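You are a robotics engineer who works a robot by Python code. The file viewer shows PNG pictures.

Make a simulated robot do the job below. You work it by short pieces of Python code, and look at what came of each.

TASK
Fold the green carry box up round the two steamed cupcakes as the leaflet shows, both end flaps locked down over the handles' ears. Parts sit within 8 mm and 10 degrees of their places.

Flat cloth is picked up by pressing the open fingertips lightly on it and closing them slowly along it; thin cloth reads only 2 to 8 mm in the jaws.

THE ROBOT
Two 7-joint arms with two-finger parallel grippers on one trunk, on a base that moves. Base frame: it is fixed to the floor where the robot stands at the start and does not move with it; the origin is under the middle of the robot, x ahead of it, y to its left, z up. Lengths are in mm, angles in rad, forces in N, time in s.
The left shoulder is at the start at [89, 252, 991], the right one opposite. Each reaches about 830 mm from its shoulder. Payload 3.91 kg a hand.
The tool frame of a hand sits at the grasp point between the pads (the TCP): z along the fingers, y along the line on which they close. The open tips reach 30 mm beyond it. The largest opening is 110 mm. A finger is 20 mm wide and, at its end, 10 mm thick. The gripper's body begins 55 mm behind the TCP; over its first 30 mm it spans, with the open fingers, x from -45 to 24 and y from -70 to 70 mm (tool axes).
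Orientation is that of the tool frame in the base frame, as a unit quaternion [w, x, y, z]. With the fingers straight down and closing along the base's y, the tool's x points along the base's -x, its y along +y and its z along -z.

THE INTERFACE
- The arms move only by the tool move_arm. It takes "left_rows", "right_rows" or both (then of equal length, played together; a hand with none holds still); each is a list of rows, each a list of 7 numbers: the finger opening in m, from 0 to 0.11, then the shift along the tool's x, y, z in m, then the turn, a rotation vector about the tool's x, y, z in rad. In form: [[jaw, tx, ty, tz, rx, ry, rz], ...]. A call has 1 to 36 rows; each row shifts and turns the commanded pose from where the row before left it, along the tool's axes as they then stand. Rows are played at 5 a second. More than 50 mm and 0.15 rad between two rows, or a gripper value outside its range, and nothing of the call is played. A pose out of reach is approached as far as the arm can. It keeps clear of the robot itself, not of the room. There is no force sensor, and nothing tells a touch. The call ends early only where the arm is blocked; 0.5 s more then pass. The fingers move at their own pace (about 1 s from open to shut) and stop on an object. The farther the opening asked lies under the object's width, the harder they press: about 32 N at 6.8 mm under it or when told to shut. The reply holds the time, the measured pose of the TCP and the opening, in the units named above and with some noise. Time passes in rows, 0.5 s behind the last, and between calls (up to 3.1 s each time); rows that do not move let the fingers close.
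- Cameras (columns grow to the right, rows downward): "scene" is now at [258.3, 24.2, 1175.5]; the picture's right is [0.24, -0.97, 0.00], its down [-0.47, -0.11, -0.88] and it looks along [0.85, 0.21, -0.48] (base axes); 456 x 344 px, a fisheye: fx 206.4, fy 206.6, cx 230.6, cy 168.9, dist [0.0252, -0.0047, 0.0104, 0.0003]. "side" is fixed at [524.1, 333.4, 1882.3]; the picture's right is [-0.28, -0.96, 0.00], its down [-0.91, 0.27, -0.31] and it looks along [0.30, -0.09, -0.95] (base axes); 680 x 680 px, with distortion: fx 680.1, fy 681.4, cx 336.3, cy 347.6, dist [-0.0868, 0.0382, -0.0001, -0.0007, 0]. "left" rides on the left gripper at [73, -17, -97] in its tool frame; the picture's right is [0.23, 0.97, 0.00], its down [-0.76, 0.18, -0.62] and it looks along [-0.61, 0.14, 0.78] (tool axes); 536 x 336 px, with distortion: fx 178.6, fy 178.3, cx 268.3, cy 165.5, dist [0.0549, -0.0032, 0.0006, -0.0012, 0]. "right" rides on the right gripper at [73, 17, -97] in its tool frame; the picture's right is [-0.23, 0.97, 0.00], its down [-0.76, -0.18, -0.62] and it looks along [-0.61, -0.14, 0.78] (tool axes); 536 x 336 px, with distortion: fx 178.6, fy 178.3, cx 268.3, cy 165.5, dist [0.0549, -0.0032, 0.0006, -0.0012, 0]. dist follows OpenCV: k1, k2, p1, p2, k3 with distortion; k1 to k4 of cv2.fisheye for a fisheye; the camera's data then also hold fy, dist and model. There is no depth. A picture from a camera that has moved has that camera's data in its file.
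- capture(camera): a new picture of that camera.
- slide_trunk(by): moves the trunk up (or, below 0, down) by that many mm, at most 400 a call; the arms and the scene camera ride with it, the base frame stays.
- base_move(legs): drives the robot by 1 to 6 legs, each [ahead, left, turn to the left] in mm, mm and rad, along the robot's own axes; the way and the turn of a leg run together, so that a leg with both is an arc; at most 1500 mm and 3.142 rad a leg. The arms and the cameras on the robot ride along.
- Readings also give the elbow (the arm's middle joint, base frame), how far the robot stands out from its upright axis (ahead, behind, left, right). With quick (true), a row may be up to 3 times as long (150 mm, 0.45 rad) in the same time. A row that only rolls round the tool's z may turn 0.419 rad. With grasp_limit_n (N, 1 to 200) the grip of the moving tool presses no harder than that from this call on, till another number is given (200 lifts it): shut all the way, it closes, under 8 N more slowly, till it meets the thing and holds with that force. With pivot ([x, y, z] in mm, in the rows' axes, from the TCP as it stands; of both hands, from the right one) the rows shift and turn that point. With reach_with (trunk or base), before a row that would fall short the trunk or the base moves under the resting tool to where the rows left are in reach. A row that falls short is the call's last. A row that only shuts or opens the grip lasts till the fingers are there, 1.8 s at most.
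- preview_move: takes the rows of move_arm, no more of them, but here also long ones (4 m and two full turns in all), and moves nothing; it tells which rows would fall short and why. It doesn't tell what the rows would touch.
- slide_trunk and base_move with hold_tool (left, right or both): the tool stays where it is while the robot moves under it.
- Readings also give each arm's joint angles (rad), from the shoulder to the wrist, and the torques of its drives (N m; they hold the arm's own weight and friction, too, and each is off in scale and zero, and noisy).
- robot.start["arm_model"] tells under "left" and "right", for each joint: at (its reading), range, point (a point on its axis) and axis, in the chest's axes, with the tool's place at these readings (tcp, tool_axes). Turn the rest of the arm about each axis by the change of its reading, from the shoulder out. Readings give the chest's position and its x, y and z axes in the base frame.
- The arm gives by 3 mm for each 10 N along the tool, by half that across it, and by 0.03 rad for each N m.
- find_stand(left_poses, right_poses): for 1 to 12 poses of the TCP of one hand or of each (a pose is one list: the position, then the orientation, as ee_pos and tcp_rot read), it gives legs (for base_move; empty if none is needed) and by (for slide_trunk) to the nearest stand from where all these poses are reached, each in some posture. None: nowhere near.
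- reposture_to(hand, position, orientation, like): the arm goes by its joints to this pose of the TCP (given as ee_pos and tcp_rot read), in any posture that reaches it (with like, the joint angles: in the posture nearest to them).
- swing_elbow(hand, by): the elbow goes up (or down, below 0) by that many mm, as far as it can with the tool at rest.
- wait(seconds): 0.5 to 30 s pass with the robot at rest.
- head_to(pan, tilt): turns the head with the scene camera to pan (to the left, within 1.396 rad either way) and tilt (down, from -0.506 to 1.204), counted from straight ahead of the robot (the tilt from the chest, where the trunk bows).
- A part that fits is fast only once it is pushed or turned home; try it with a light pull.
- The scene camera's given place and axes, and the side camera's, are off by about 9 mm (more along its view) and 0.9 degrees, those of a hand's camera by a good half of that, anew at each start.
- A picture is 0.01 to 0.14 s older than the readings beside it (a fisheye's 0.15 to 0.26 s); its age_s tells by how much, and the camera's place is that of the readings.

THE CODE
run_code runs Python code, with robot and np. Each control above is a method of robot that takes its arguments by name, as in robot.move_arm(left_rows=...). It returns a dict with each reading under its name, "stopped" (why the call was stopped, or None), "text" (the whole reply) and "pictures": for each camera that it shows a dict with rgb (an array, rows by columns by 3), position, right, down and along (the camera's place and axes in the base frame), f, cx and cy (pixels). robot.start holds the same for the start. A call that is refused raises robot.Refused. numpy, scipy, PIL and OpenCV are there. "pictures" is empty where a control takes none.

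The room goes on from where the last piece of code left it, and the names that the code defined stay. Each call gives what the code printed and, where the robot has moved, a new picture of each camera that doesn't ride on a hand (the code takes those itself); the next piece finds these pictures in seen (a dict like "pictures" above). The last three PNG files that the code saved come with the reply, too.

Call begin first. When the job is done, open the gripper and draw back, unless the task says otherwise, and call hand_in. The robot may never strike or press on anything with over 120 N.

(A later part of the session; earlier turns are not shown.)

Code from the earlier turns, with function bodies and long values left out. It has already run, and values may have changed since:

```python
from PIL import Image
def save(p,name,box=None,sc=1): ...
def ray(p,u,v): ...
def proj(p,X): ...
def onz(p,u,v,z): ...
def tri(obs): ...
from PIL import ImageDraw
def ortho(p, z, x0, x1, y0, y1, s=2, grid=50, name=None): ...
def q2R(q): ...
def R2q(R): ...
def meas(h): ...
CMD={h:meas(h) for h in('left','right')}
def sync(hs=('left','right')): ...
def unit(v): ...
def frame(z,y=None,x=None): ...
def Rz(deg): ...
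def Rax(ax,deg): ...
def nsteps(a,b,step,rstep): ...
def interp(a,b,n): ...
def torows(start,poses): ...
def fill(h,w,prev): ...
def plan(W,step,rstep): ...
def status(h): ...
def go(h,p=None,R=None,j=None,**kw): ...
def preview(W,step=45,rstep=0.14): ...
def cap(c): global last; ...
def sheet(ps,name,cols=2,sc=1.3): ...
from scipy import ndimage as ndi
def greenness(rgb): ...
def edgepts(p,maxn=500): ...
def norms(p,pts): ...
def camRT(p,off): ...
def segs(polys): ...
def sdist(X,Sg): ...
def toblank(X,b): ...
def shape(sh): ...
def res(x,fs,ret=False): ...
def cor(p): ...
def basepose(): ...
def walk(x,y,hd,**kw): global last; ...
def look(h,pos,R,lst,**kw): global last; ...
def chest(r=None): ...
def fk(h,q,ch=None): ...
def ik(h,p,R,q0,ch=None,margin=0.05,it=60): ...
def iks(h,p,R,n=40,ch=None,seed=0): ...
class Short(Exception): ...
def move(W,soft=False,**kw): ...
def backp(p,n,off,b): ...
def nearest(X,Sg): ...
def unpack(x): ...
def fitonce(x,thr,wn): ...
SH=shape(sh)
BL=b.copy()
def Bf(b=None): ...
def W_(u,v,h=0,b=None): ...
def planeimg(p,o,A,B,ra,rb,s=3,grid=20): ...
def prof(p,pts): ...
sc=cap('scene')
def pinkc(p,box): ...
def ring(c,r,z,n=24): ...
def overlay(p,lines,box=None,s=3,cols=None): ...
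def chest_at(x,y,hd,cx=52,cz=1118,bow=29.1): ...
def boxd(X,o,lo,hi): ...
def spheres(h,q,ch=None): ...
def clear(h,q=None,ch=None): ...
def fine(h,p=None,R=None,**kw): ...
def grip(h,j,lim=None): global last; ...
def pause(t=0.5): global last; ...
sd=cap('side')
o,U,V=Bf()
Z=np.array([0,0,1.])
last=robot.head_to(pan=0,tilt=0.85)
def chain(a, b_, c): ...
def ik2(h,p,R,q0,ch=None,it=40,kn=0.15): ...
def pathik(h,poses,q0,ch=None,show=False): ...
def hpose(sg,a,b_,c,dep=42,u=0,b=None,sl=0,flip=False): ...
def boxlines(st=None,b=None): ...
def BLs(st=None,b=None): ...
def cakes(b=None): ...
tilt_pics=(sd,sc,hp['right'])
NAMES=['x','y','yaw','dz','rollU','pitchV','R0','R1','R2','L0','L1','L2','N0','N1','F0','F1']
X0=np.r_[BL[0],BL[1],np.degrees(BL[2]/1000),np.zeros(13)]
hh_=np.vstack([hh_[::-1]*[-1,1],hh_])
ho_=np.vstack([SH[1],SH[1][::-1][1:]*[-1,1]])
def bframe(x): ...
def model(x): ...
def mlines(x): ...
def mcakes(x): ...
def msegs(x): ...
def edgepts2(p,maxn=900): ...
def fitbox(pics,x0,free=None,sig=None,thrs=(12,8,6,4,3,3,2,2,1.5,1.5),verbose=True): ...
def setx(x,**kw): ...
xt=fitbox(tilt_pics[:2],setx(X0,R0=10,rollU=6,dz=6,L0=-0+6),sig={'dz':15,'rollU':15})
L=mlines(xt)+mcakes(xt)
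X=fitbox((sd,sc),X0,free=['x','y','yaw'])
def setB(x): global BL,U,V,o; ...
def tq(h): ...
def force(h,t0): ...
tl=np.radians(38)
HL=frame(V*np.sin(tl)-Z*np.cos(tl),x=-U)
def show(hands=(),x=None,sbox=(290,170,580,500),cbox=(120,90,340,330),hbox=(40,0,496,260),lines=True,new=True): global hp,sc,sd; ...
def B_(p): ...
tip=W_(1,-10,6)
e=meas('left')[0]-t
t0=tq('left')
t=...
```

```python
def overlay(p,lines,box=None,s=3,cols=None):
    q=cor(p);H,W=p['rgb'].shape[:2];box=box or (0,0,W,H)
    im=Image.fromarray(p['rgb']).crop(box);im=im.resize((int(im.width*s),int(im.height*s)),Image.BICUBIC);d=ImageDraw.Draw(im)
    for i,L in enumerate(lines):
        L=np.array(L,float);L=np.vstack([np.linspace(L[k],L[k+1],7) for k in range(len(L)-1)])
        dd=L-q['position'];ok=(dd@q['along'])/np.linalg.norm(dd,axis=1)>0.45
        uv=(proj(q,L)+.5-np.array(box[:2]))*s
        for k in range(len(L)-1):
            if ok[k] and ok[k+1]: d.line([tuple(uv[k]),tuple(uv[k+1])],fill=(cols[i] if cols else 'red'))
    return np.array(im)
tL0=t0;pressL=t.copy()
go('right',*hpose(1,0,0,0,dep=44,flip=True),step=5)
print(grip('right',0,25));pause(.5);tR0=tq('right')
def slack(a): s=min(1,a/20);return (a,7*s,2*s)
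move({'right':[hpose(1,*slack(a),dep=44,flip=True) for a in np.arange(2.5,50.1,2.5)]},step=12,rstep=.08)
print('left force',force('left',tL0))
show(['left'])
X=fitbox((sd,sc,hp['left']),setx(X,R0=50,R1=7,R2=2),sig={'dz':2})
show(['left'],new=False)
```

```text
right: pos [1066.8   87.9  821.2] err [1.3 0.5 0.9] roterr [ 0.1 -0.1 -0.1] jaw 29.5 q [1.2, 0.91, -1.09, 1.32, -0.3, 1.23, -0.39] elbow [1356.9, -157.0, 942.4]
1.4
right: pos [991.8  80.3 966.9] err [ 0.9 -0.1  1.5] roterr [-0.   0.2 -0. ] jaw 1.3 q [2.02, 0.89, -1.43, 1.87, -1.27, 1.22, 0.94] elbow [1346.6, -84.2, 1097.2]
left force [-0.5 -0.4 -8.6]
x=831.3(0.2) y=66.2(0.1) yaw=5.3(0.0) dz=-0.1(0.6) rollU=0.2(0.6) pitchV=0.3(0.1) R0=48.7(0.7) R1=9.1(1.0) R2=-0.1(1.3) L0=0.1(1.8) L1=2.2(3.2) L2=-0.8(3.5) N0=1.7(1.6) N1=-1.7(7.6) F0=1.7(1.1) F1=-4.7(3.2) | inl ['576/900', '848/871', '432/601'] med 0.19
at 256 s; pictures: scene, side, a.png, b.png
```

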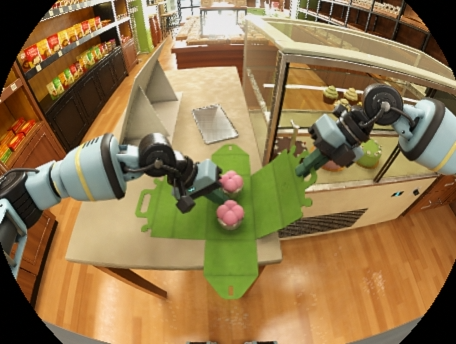

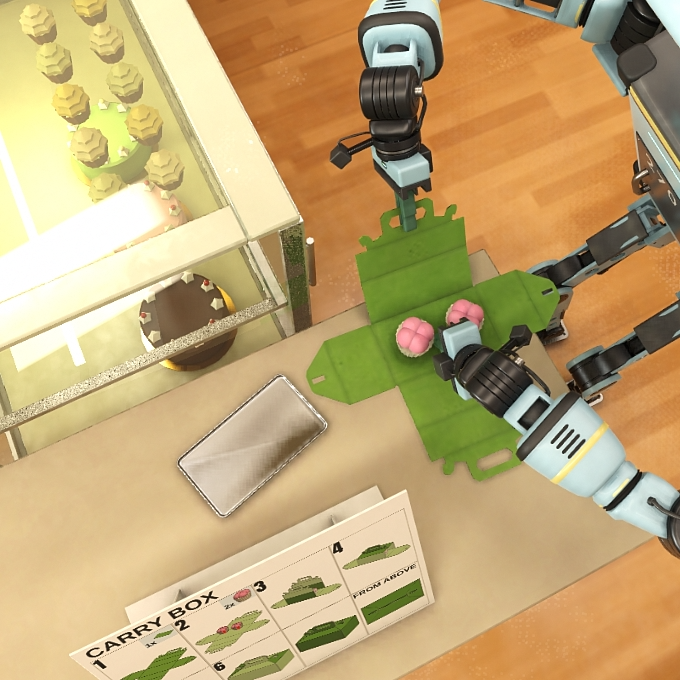

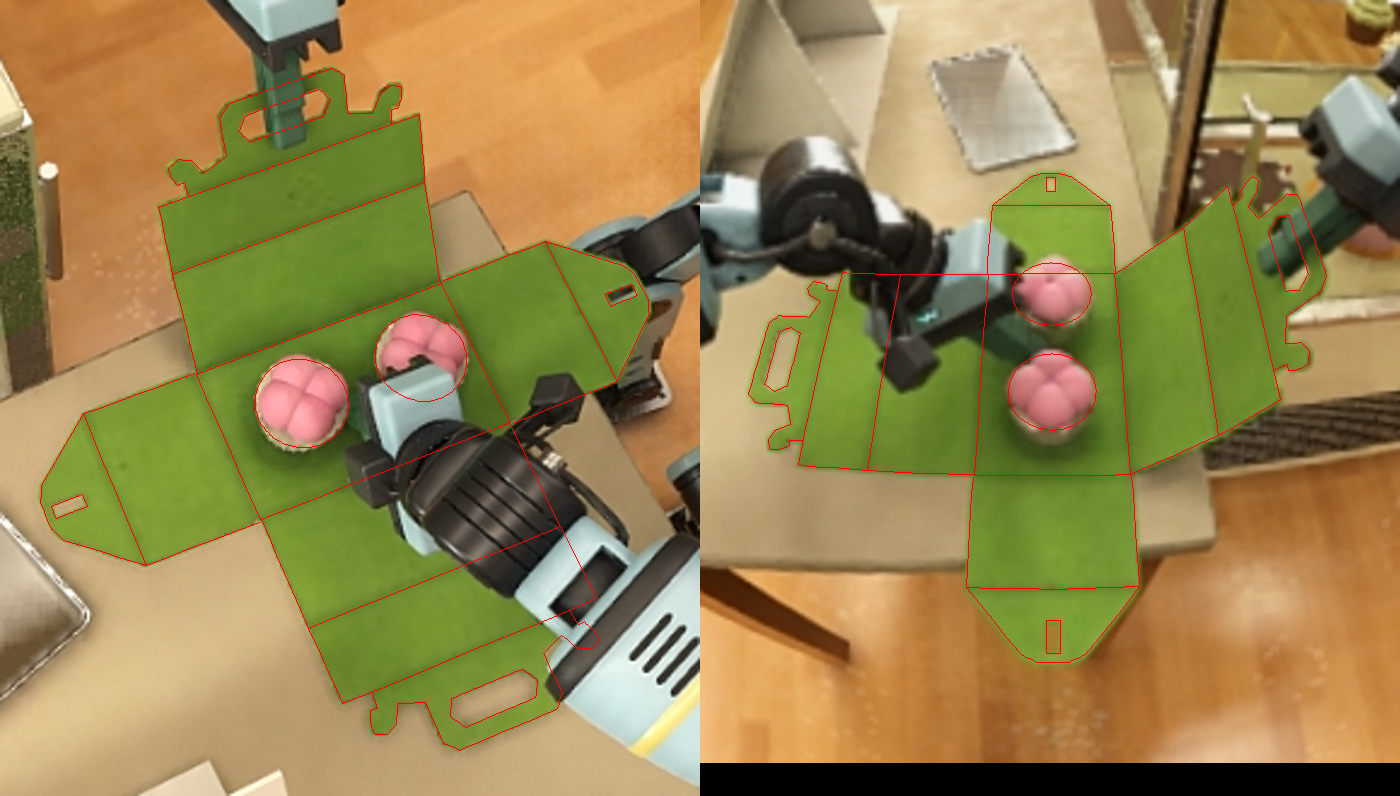

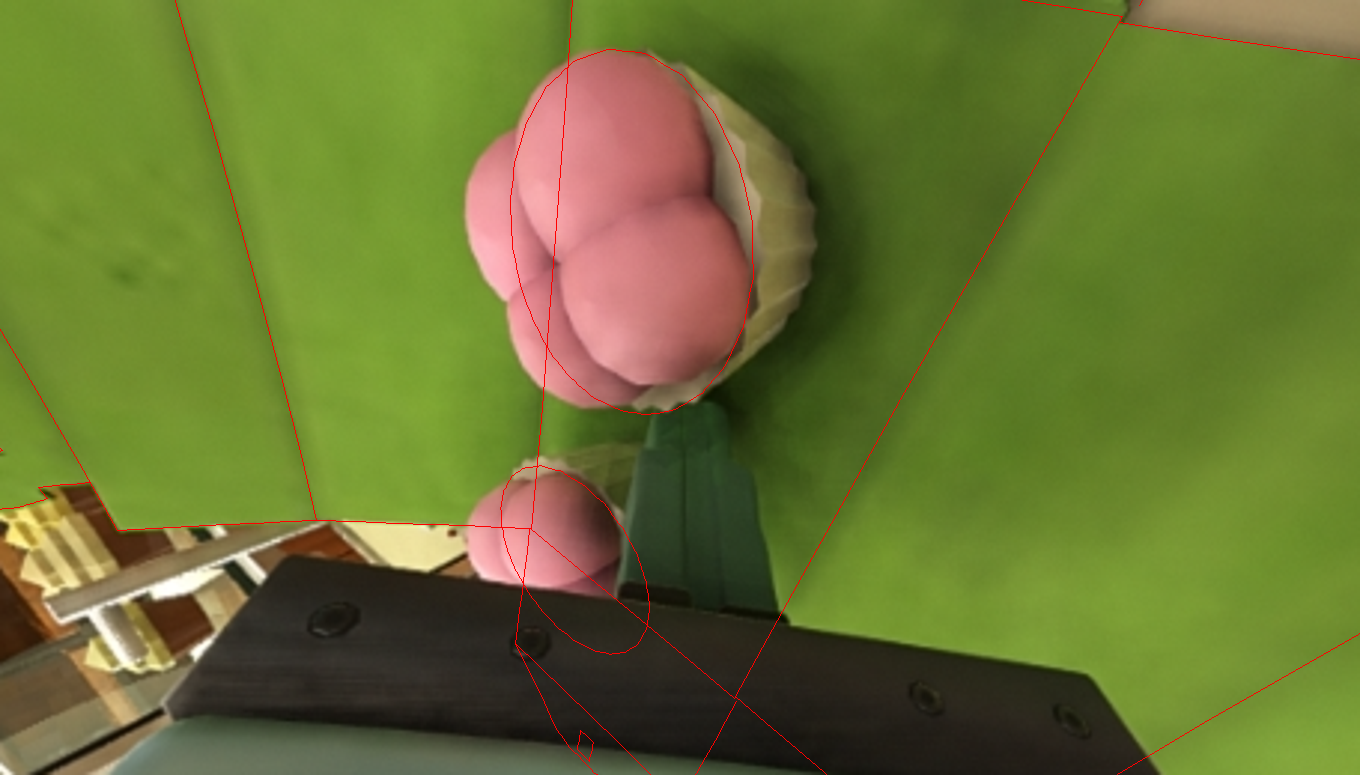

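```python
move({'right':[hpose(1,a,7*(a-36)/14,2*(a-36)/14,dep=44,flip=True) for a in np.arange(48,35.9,-2)]},step=12,rstep=.08)
print(grip('right',100));pause(1)
show(['left','right'])
for r0 in (25,35,43): Xt=fitbox((sd,sc,hp['left']),setx(X,R0=r0,R1=0,R2=0),free=['R0','R1','R2'])
show(['left','right'],x=Xt,new=False)
```

```text
right: pos [1034.1   83.4  926.4] err [ 2.6 -0.8  0.9] roterr [ 0.   0.3 -0. ] jaw 1.3 q [1.7, 1.07, -1.3, 1.81, -0.95, 1.0, 0.46] elbow [1388.9, -137.1, 1049.2]
100.3
R0=22.1(0.3) R1=2.8(1.0) R2=-0.4(1.1) | inl ['579/900', '847/882', '649/900'] med 0.26
R0=24.3(0.5) R1=19.3(1.6) R2=-13.3(1.8) | inl ['491/900', '716/882', '350/900'] med 0.31
R0=29.0(0.6) R1=22.6(1.9) R2=-20.8(3.6) | inl ['475/900', '672/882', '227/900'] med 0.29
at 260 s; pictures: scene, side, a.png, b.png, c.png
```

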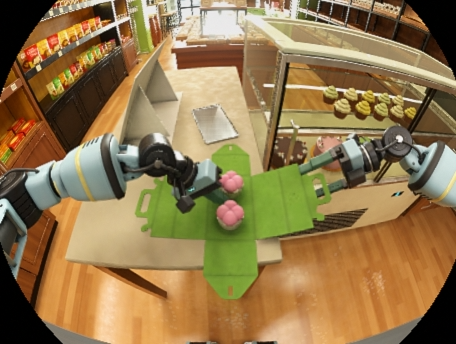

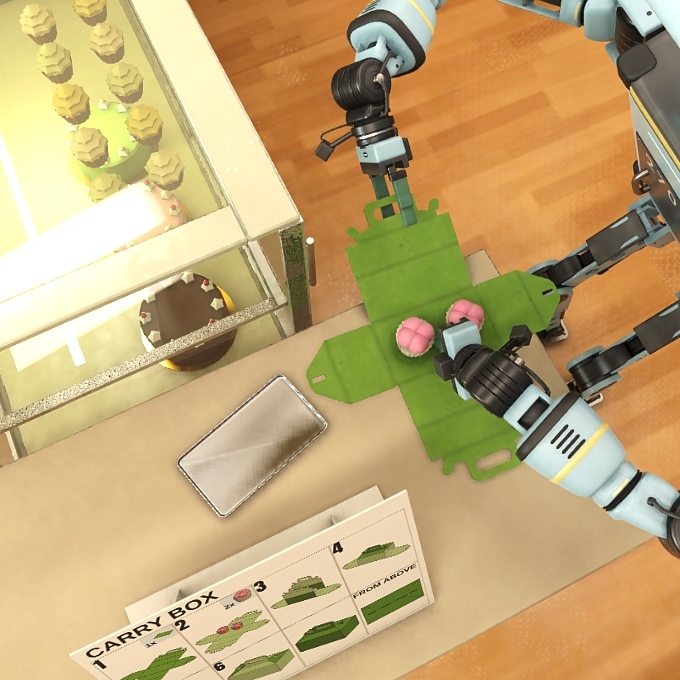

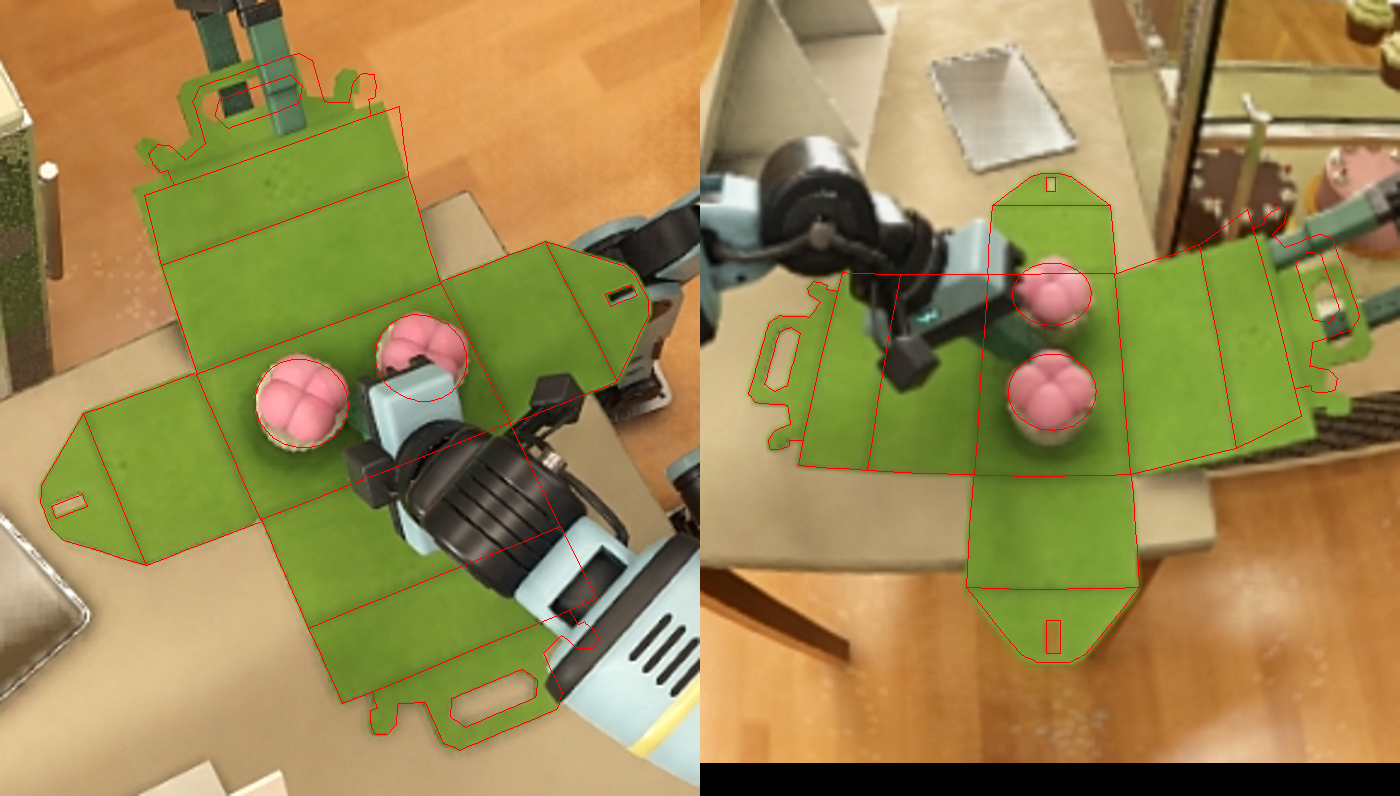

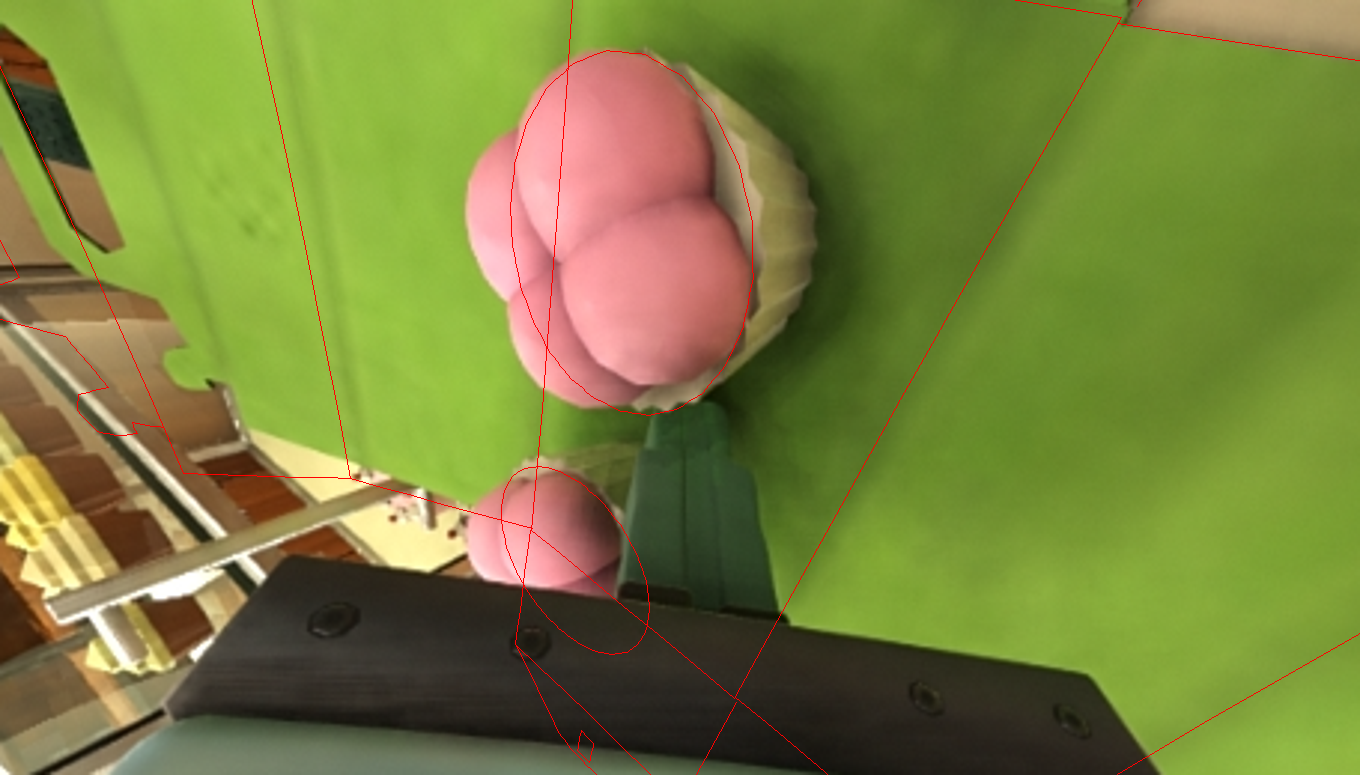

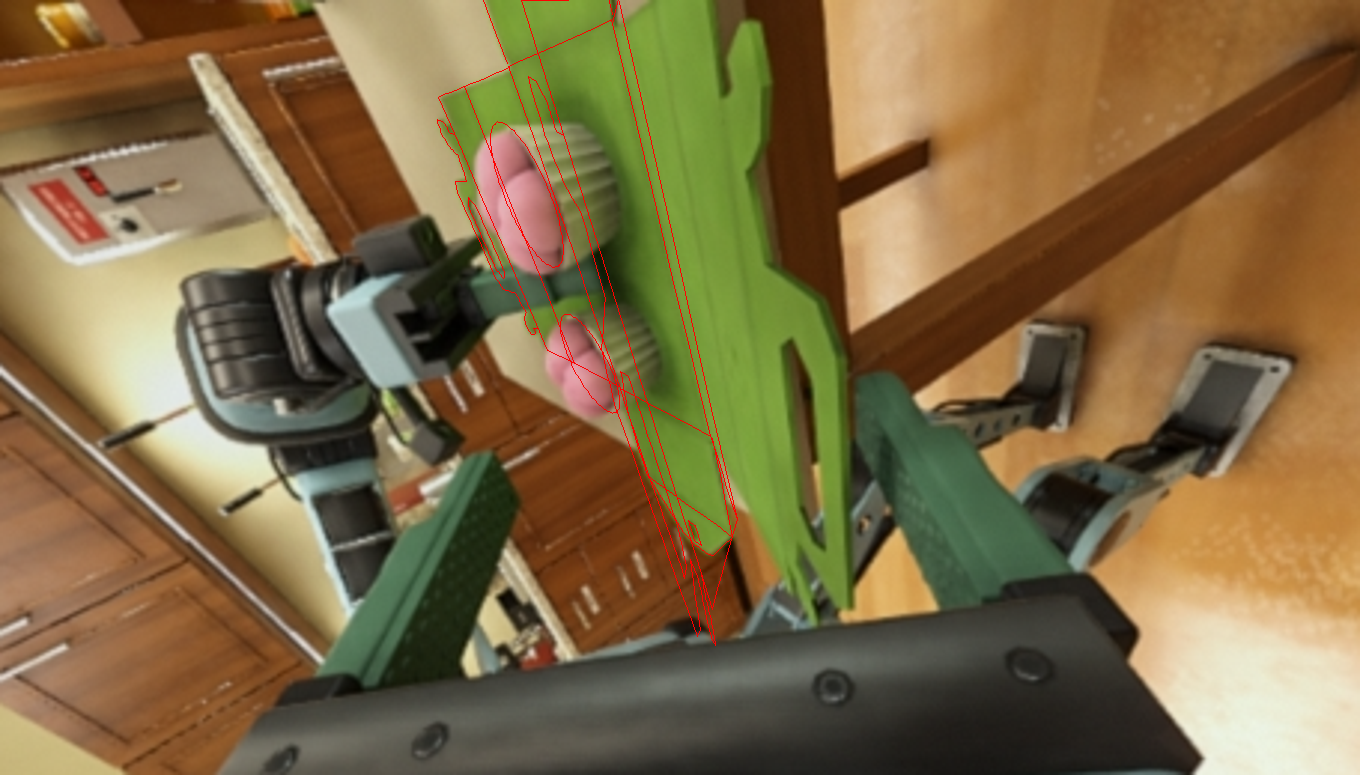

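```python
X=fitbox((sd,sc,hp['left'],hp['right']),setx(X,R0=22,R1=2,R2=0,L0=0,L1=0,L2=0,N0=0,N1=0,F0=0,F1=0,dz=0,rollU=0,pitchV=0),free=['x','y','yaw','R0','R1','R2'])
setB(X)
go('left',CMD['left'][0]+Z*8,step=4,tol=9)
go('left',CMD['left'][0]-HL[:,2]*90,step=20)
tl=np.radians(54);HL=frame(V*np.sin(tl)-Z*np.cos(tl),x=Z)
tip=W_(1,-6,9)
go('left',tip-HL[:,2]*(30+80)+Z*35,HL,step=25,rstep=.14)
def press(h,tip,R,back=30,Fz=10,maxn=14,dz=1.5):
    t=tip-R[:,2]*(30+back)+Z*6;go(h,t,R,step=15,verbose=False);e=meas(h)[0]-t;e[2]=0
    t=tip-R[:,2]*30+Z*6-e*.7;go(h,t,R,step=6,verbose=False);t0=tq(h)
    for k in range(maxn):
        t=t-Z*dz;go(h,t,R,verbose=False,tol=10)
        F=force(h,t0);print(k,B_(t+30*R[:,2]),B_(meas(h)[0]+30*R[:,2]),F)
        if F[2]<-Fz: break
    print(status(h));return t0
tL0=press('left',tip,HL,Fz=10)
show(['left','right'])
```

```text
x=831.7(0.1) y=66.1(0.1) yaw=5.0(0.0) R0=23.5(0.2) R1=-0.7(0.7) R2=2.5(0.7) | inl ['584/900', '853/882', '647/900', '549/691'] med 0.30
left: pos [804.4  63.8 854.5] err [1.6 0.6 2.4] roterr [-0.1 -0.2 -0.1] jaw 0.0 q [1.82, 0.61, -1.55, 1.77, -1.49, 0.89, -2.09] elbow [431.7, -119.9, 1035.5]
left: pos [750.3  59.2 923.7] err [2.6 1.1 0.6] roterr [-0.3 -0.  -0.2] jaw 0.0 q [1.92, 0.76, -1.47, 1.85, -1.35, 1.02, -2.15] elbow [393.2, -145.6, 1071.4]
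left: pos [739.4  59.7 930.9] err [2.4 0.9 1.2] roterr [ 0.   0.3 -0.3] jaw 0.0 q [1.88, 0.87, -1.53, 1.83, -1.01, 0.79, -0.93] elbow [367.3, -173.1, 1066.6]
0 [-0.3 -6.7 13.5] [ 0.  -5.5 15. ] [ 0.2 -0.3  0.4]
1 [-0.3 -6.7 12. ] [-0.1 -5.2 13.1] [-0.3 -0.5  0.4]
2 [-0.3 -6.7 10.5] [ 1.2 -5.2 10.7] [ 0.3 -0.3  0.2]
3 [-0.3 -6.7  9. ] [-0.9 -5.4  8. ] [ 0.3 -0.4  0.7]
4 [-0.3 -6.7  7.5] [-1.3 -5.2  7.9] [ 0.  -0.7 -2. ]
5 [-0.3 -6.7  6. ] [-1.2 -5.1  7.8] [ 0.1 -0.4 -4.5]
6 [-0.3 -6.7  4.5] [-1.  -5.   7.6] [ 0.3 -0.3 -8.1]
7 [-0.3 -6.7  3. ] [ 1.2 -4.6  8.1] [-0.2 -0.5 -9.9]
8 [-0.3 -6.7  1.5] [ 1.3 -4.6  7.9] [ -2.   -2.1 -11.9]
left: pos [802.9  64.8 846.5] err [2.  1.7 6.4] roterr [0.1 0.8 0.2] jaw 0.0 q [1.77, 0.68, -1.62, 1.73, -1.11, 0.61, -0.94] elbow [412.6, -137.0, 1025.3]
at 273 s; pictures: scene, side, a.png, b.png, c.png
```

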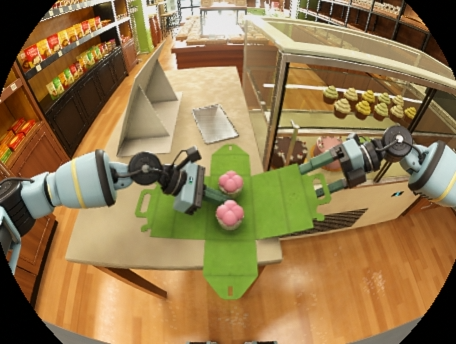

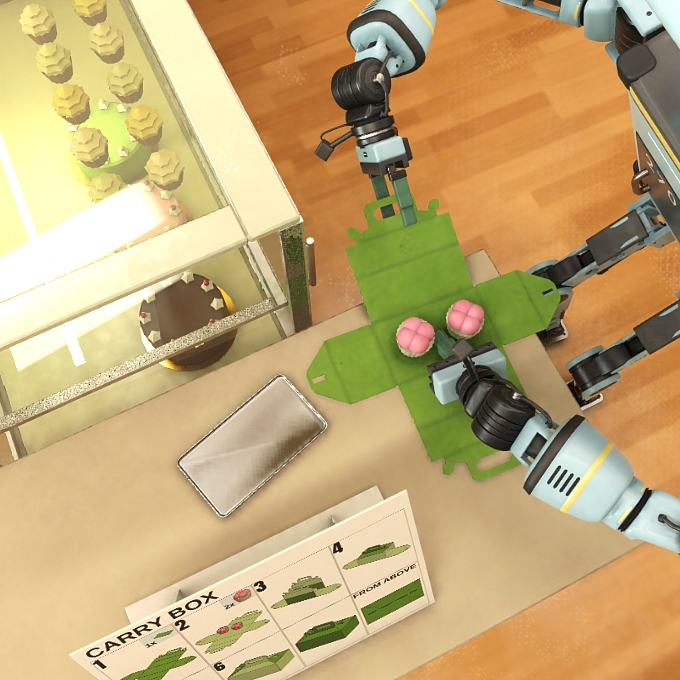

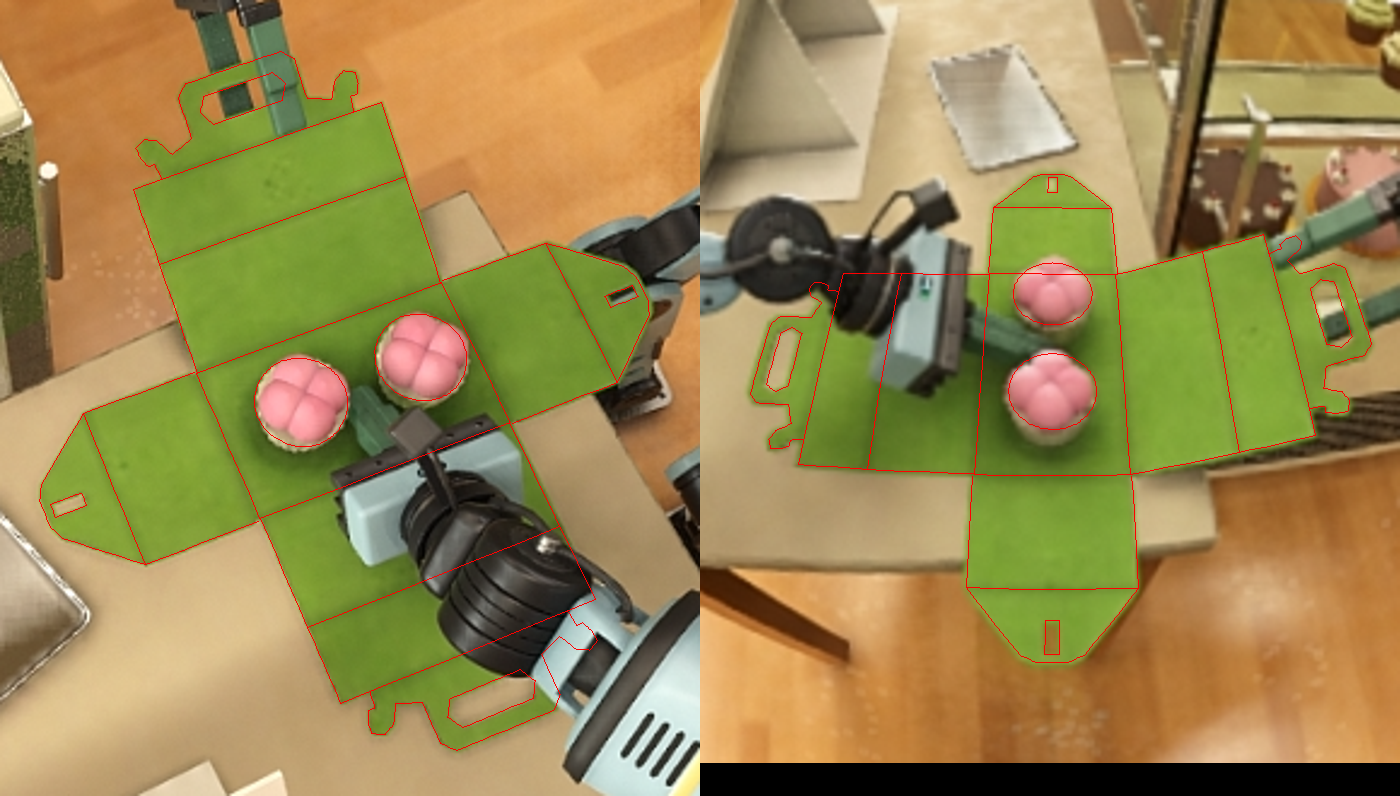

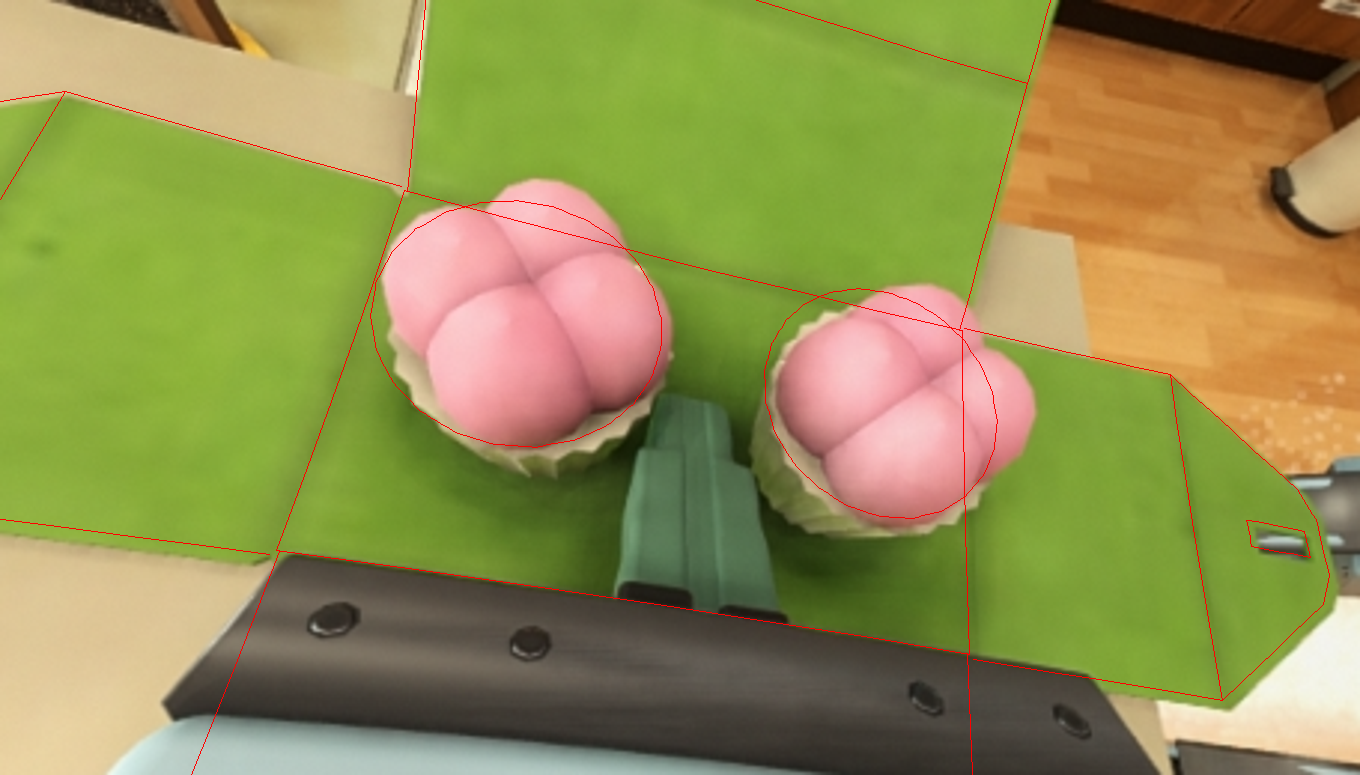

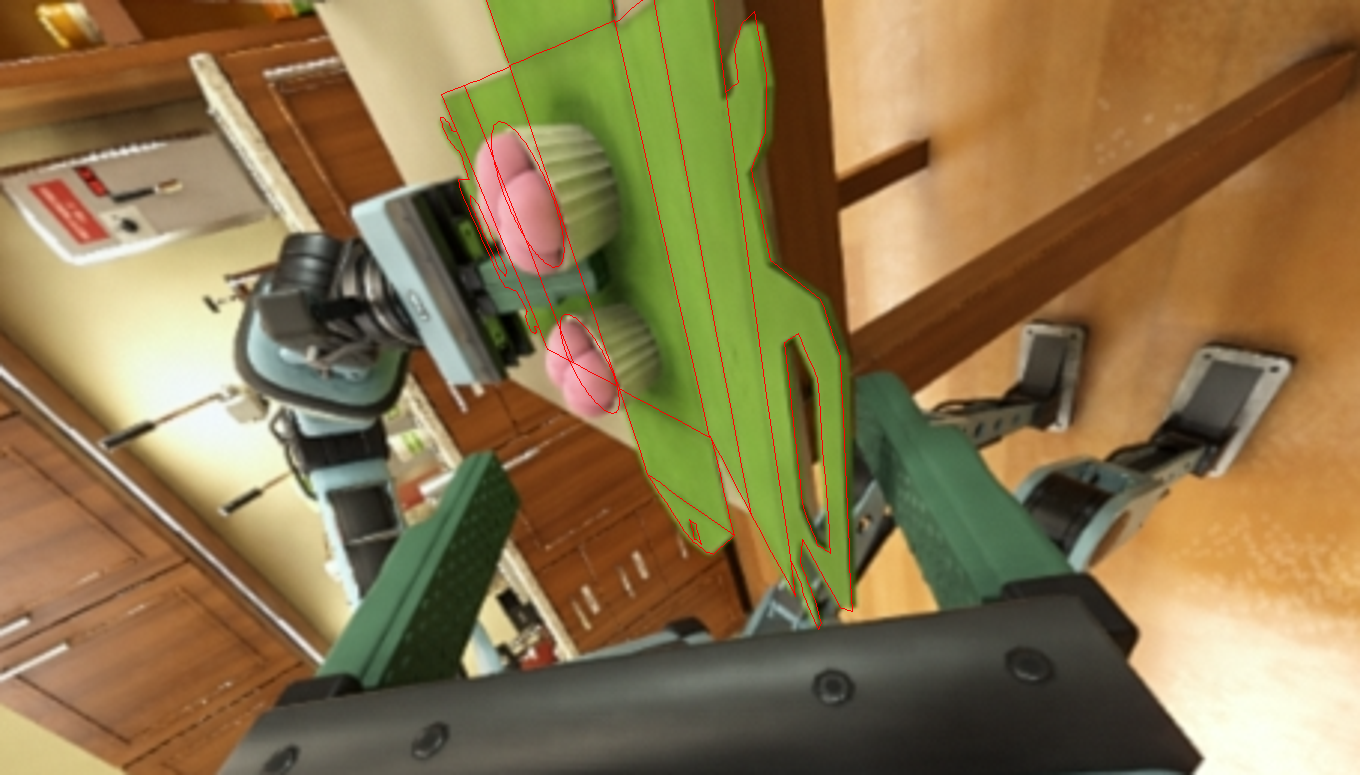

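```python
go('right',*hpose(1,23.5,0,1,dep=44,flip=True),step=12)
print(grip('right',0,25));pause(.5)
def sidepath(keys,n=None,dmax=3):
    out=[]
    for a,b_ in zip(keys[:-1],keys[1:]):
        a=np.array(a,float);b_=np.array(b_,float);m=max(1,int(np.ceil(np.abs(b_-a).max()/dmax)))
        out+=[tuple(a+(b_-a)*i/m) for i in range(1,m+1)]
    return out
ks=sidepath([(23.5,0,1),(48,9,0),(90,9,-3),(100,8,-6)])
move({'right':[hpose(1,*k,dep=44,flip=True) for k in ks]},step=14,rstep=.08)
print('left force',force('left',tL0))
show(['left'],lines=False)
X=fitbox((sd,sc,hp['left']),setx(X,R0=100,R1=8,R2=-6),free=['x','y','yaw','dz','rollU','R0','R1','R2'],sig={'dz':2})
show(['left'],new=False)
```

```text
right: pos [1051.9   83.9  892.3] err [ 0.9 -1.4 -0.1] roterr [ 0.2 -0.1 -0. ] jaw 100.3 q [1.52, 1.09, -1.25, 1.7, -0.69, 0.97, 0.12] elbow [1392.2, -150.8, 1022.6]
1.3
right: pos [847.8  66.  995.6] err [-0.2 -1.5  1.2] roterr [-0.3  0.2  0.1] jaw 1.3 q [2.31, 0.12, -1.66, 1.47, -1.39, 1.74, 1.33] elbow [1106.5, -10.2, 1184.2]
left force [ -1.9  -1.4 -11.4]
x=830.1(0.1) y=66.5(0.1) yaw=5.5(0.0) dz=1.7(0.2) rollU=0.0(0.1) R0=100.5(0.2) R1=6.8(0.9) R2=-7.4(1.5) | inl ['500/900', '582/616', '777/900'] med 0.25
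at 284 s; pictures: scene, side, a.png, b.png
```

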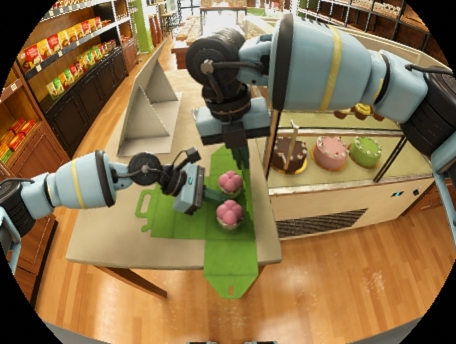

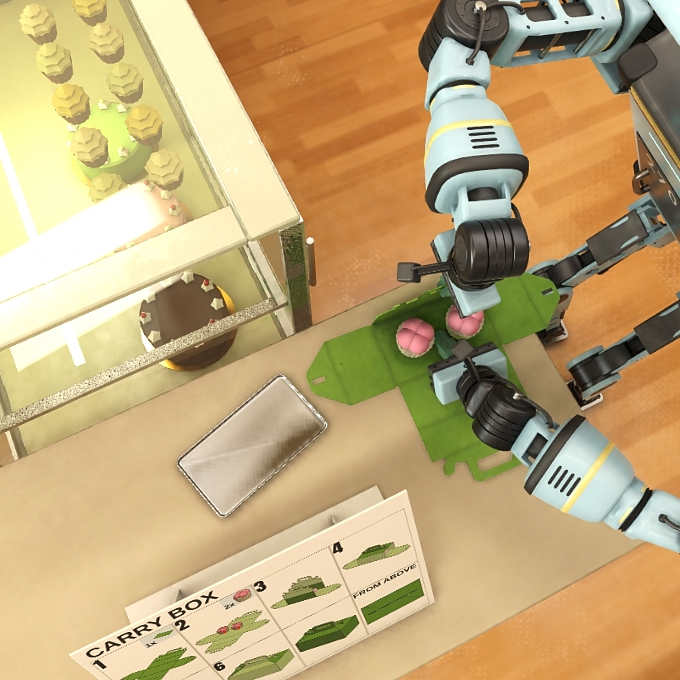

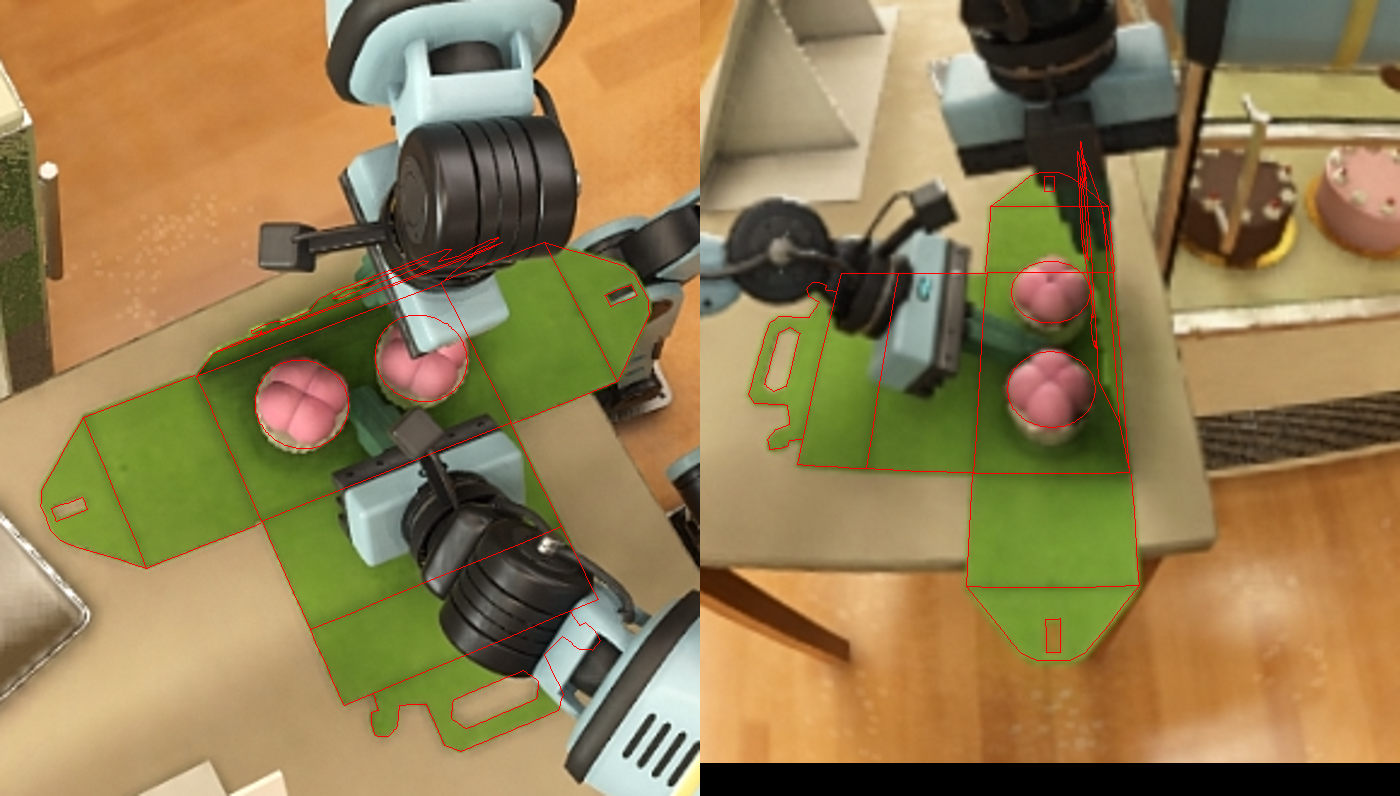

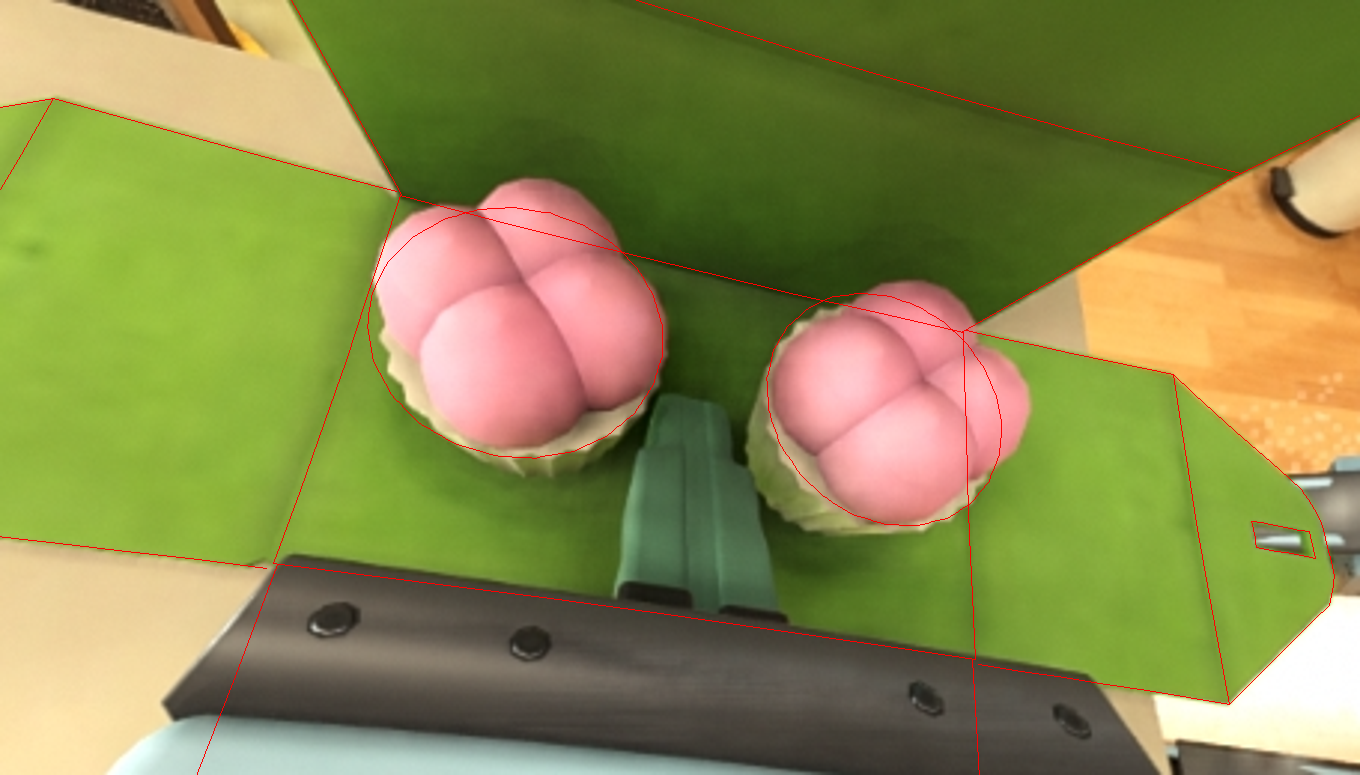

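```python
move({'right':[hpose(1,*k,dep=44,flip=True) for k in sidepath([(100,8,-6),(111,8,-10)])]},step=8,rstep=.08)
pause(1.0)
show(['left'],lines=False)
X1=fitbox((sd,sc,hp['left']),setx(X,R0=111,R1=8,R2=-10),free=['x','y','yaw','dz','rollU','R0','R1','R2'],sig={'dz':2})
save(overlay(hp['left'],[],(40,0,496,260),3),'c.png')
move({'right':[hpose(1,*k,dep=44,flip=True) for k in sidepath([(111,8,-10),(82,0,0)])]},step=14,rstep=.08)
print(grip('right',100));pause(1)
show(['left','right'],lines=False)
for r0 in (70,76,82,88): Xt=fitbox((sd,sc,hp['left'],hp['right']),setx(X,R0=r0,R1=0,R2=0),free=['R0','R1','R2'])
```

```text
right: pos [817.5  63.2 985.9] err [-1.  -1.7  1.2] roterr [-0.3  0.3 -0.4] jaw 1.3 q [2.32, -0.04, -1.74, 1.31, -1.37, 1.8, 1.31] elbow [1054.6, -17.5, 1188.0]
x=830.2(0.1) y=66.5(0.1) yaw=5.5(0.0) dz=1.8(0.2) rollU=0.1(0.1) R0=112.5(0.2) R1=4.9(0.7) R2=-11.8(1.7) | inl ['479/900', '601/708', '831/900'] med 0.24
right: pos [913.   71.8 997.9] err [ 0.4 -1.4  0.3] roterr [-0.3  0.1 -0.3] jaw 1.3 q [2.27, 0.5, -1.59, 1.74, -1.35, 1.49, 1.25] elbow [1229.3, -27.6, 1166.5]
99.6
R0=73.3(0.2) R1=-6.7(0.9) R2=1.1(3.1) | inl ['485/900', '697/831', '704/900', '437/731'] med 0.33
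R0=74.9(0.2) R1=1.3(0.5) R2=1.2(0.5) | inl ['559/900', '793/831', '726/900', '590/731'] med 0.29
R0=73.2(0.2) R1=10.0(0.8) R2=-0.2(1.4) | inl ['502/900', '710/831', '715/900', '471/731'] med 0.33
R0=73.5(0.2) R1=31.1(1.2) R2=-11.8(2.5) | inl ['468/900', '629/831', '725/900', '441/731'] med 0.32
at 291 s; pictures: scene, side, a.png, b.png, c.png
```

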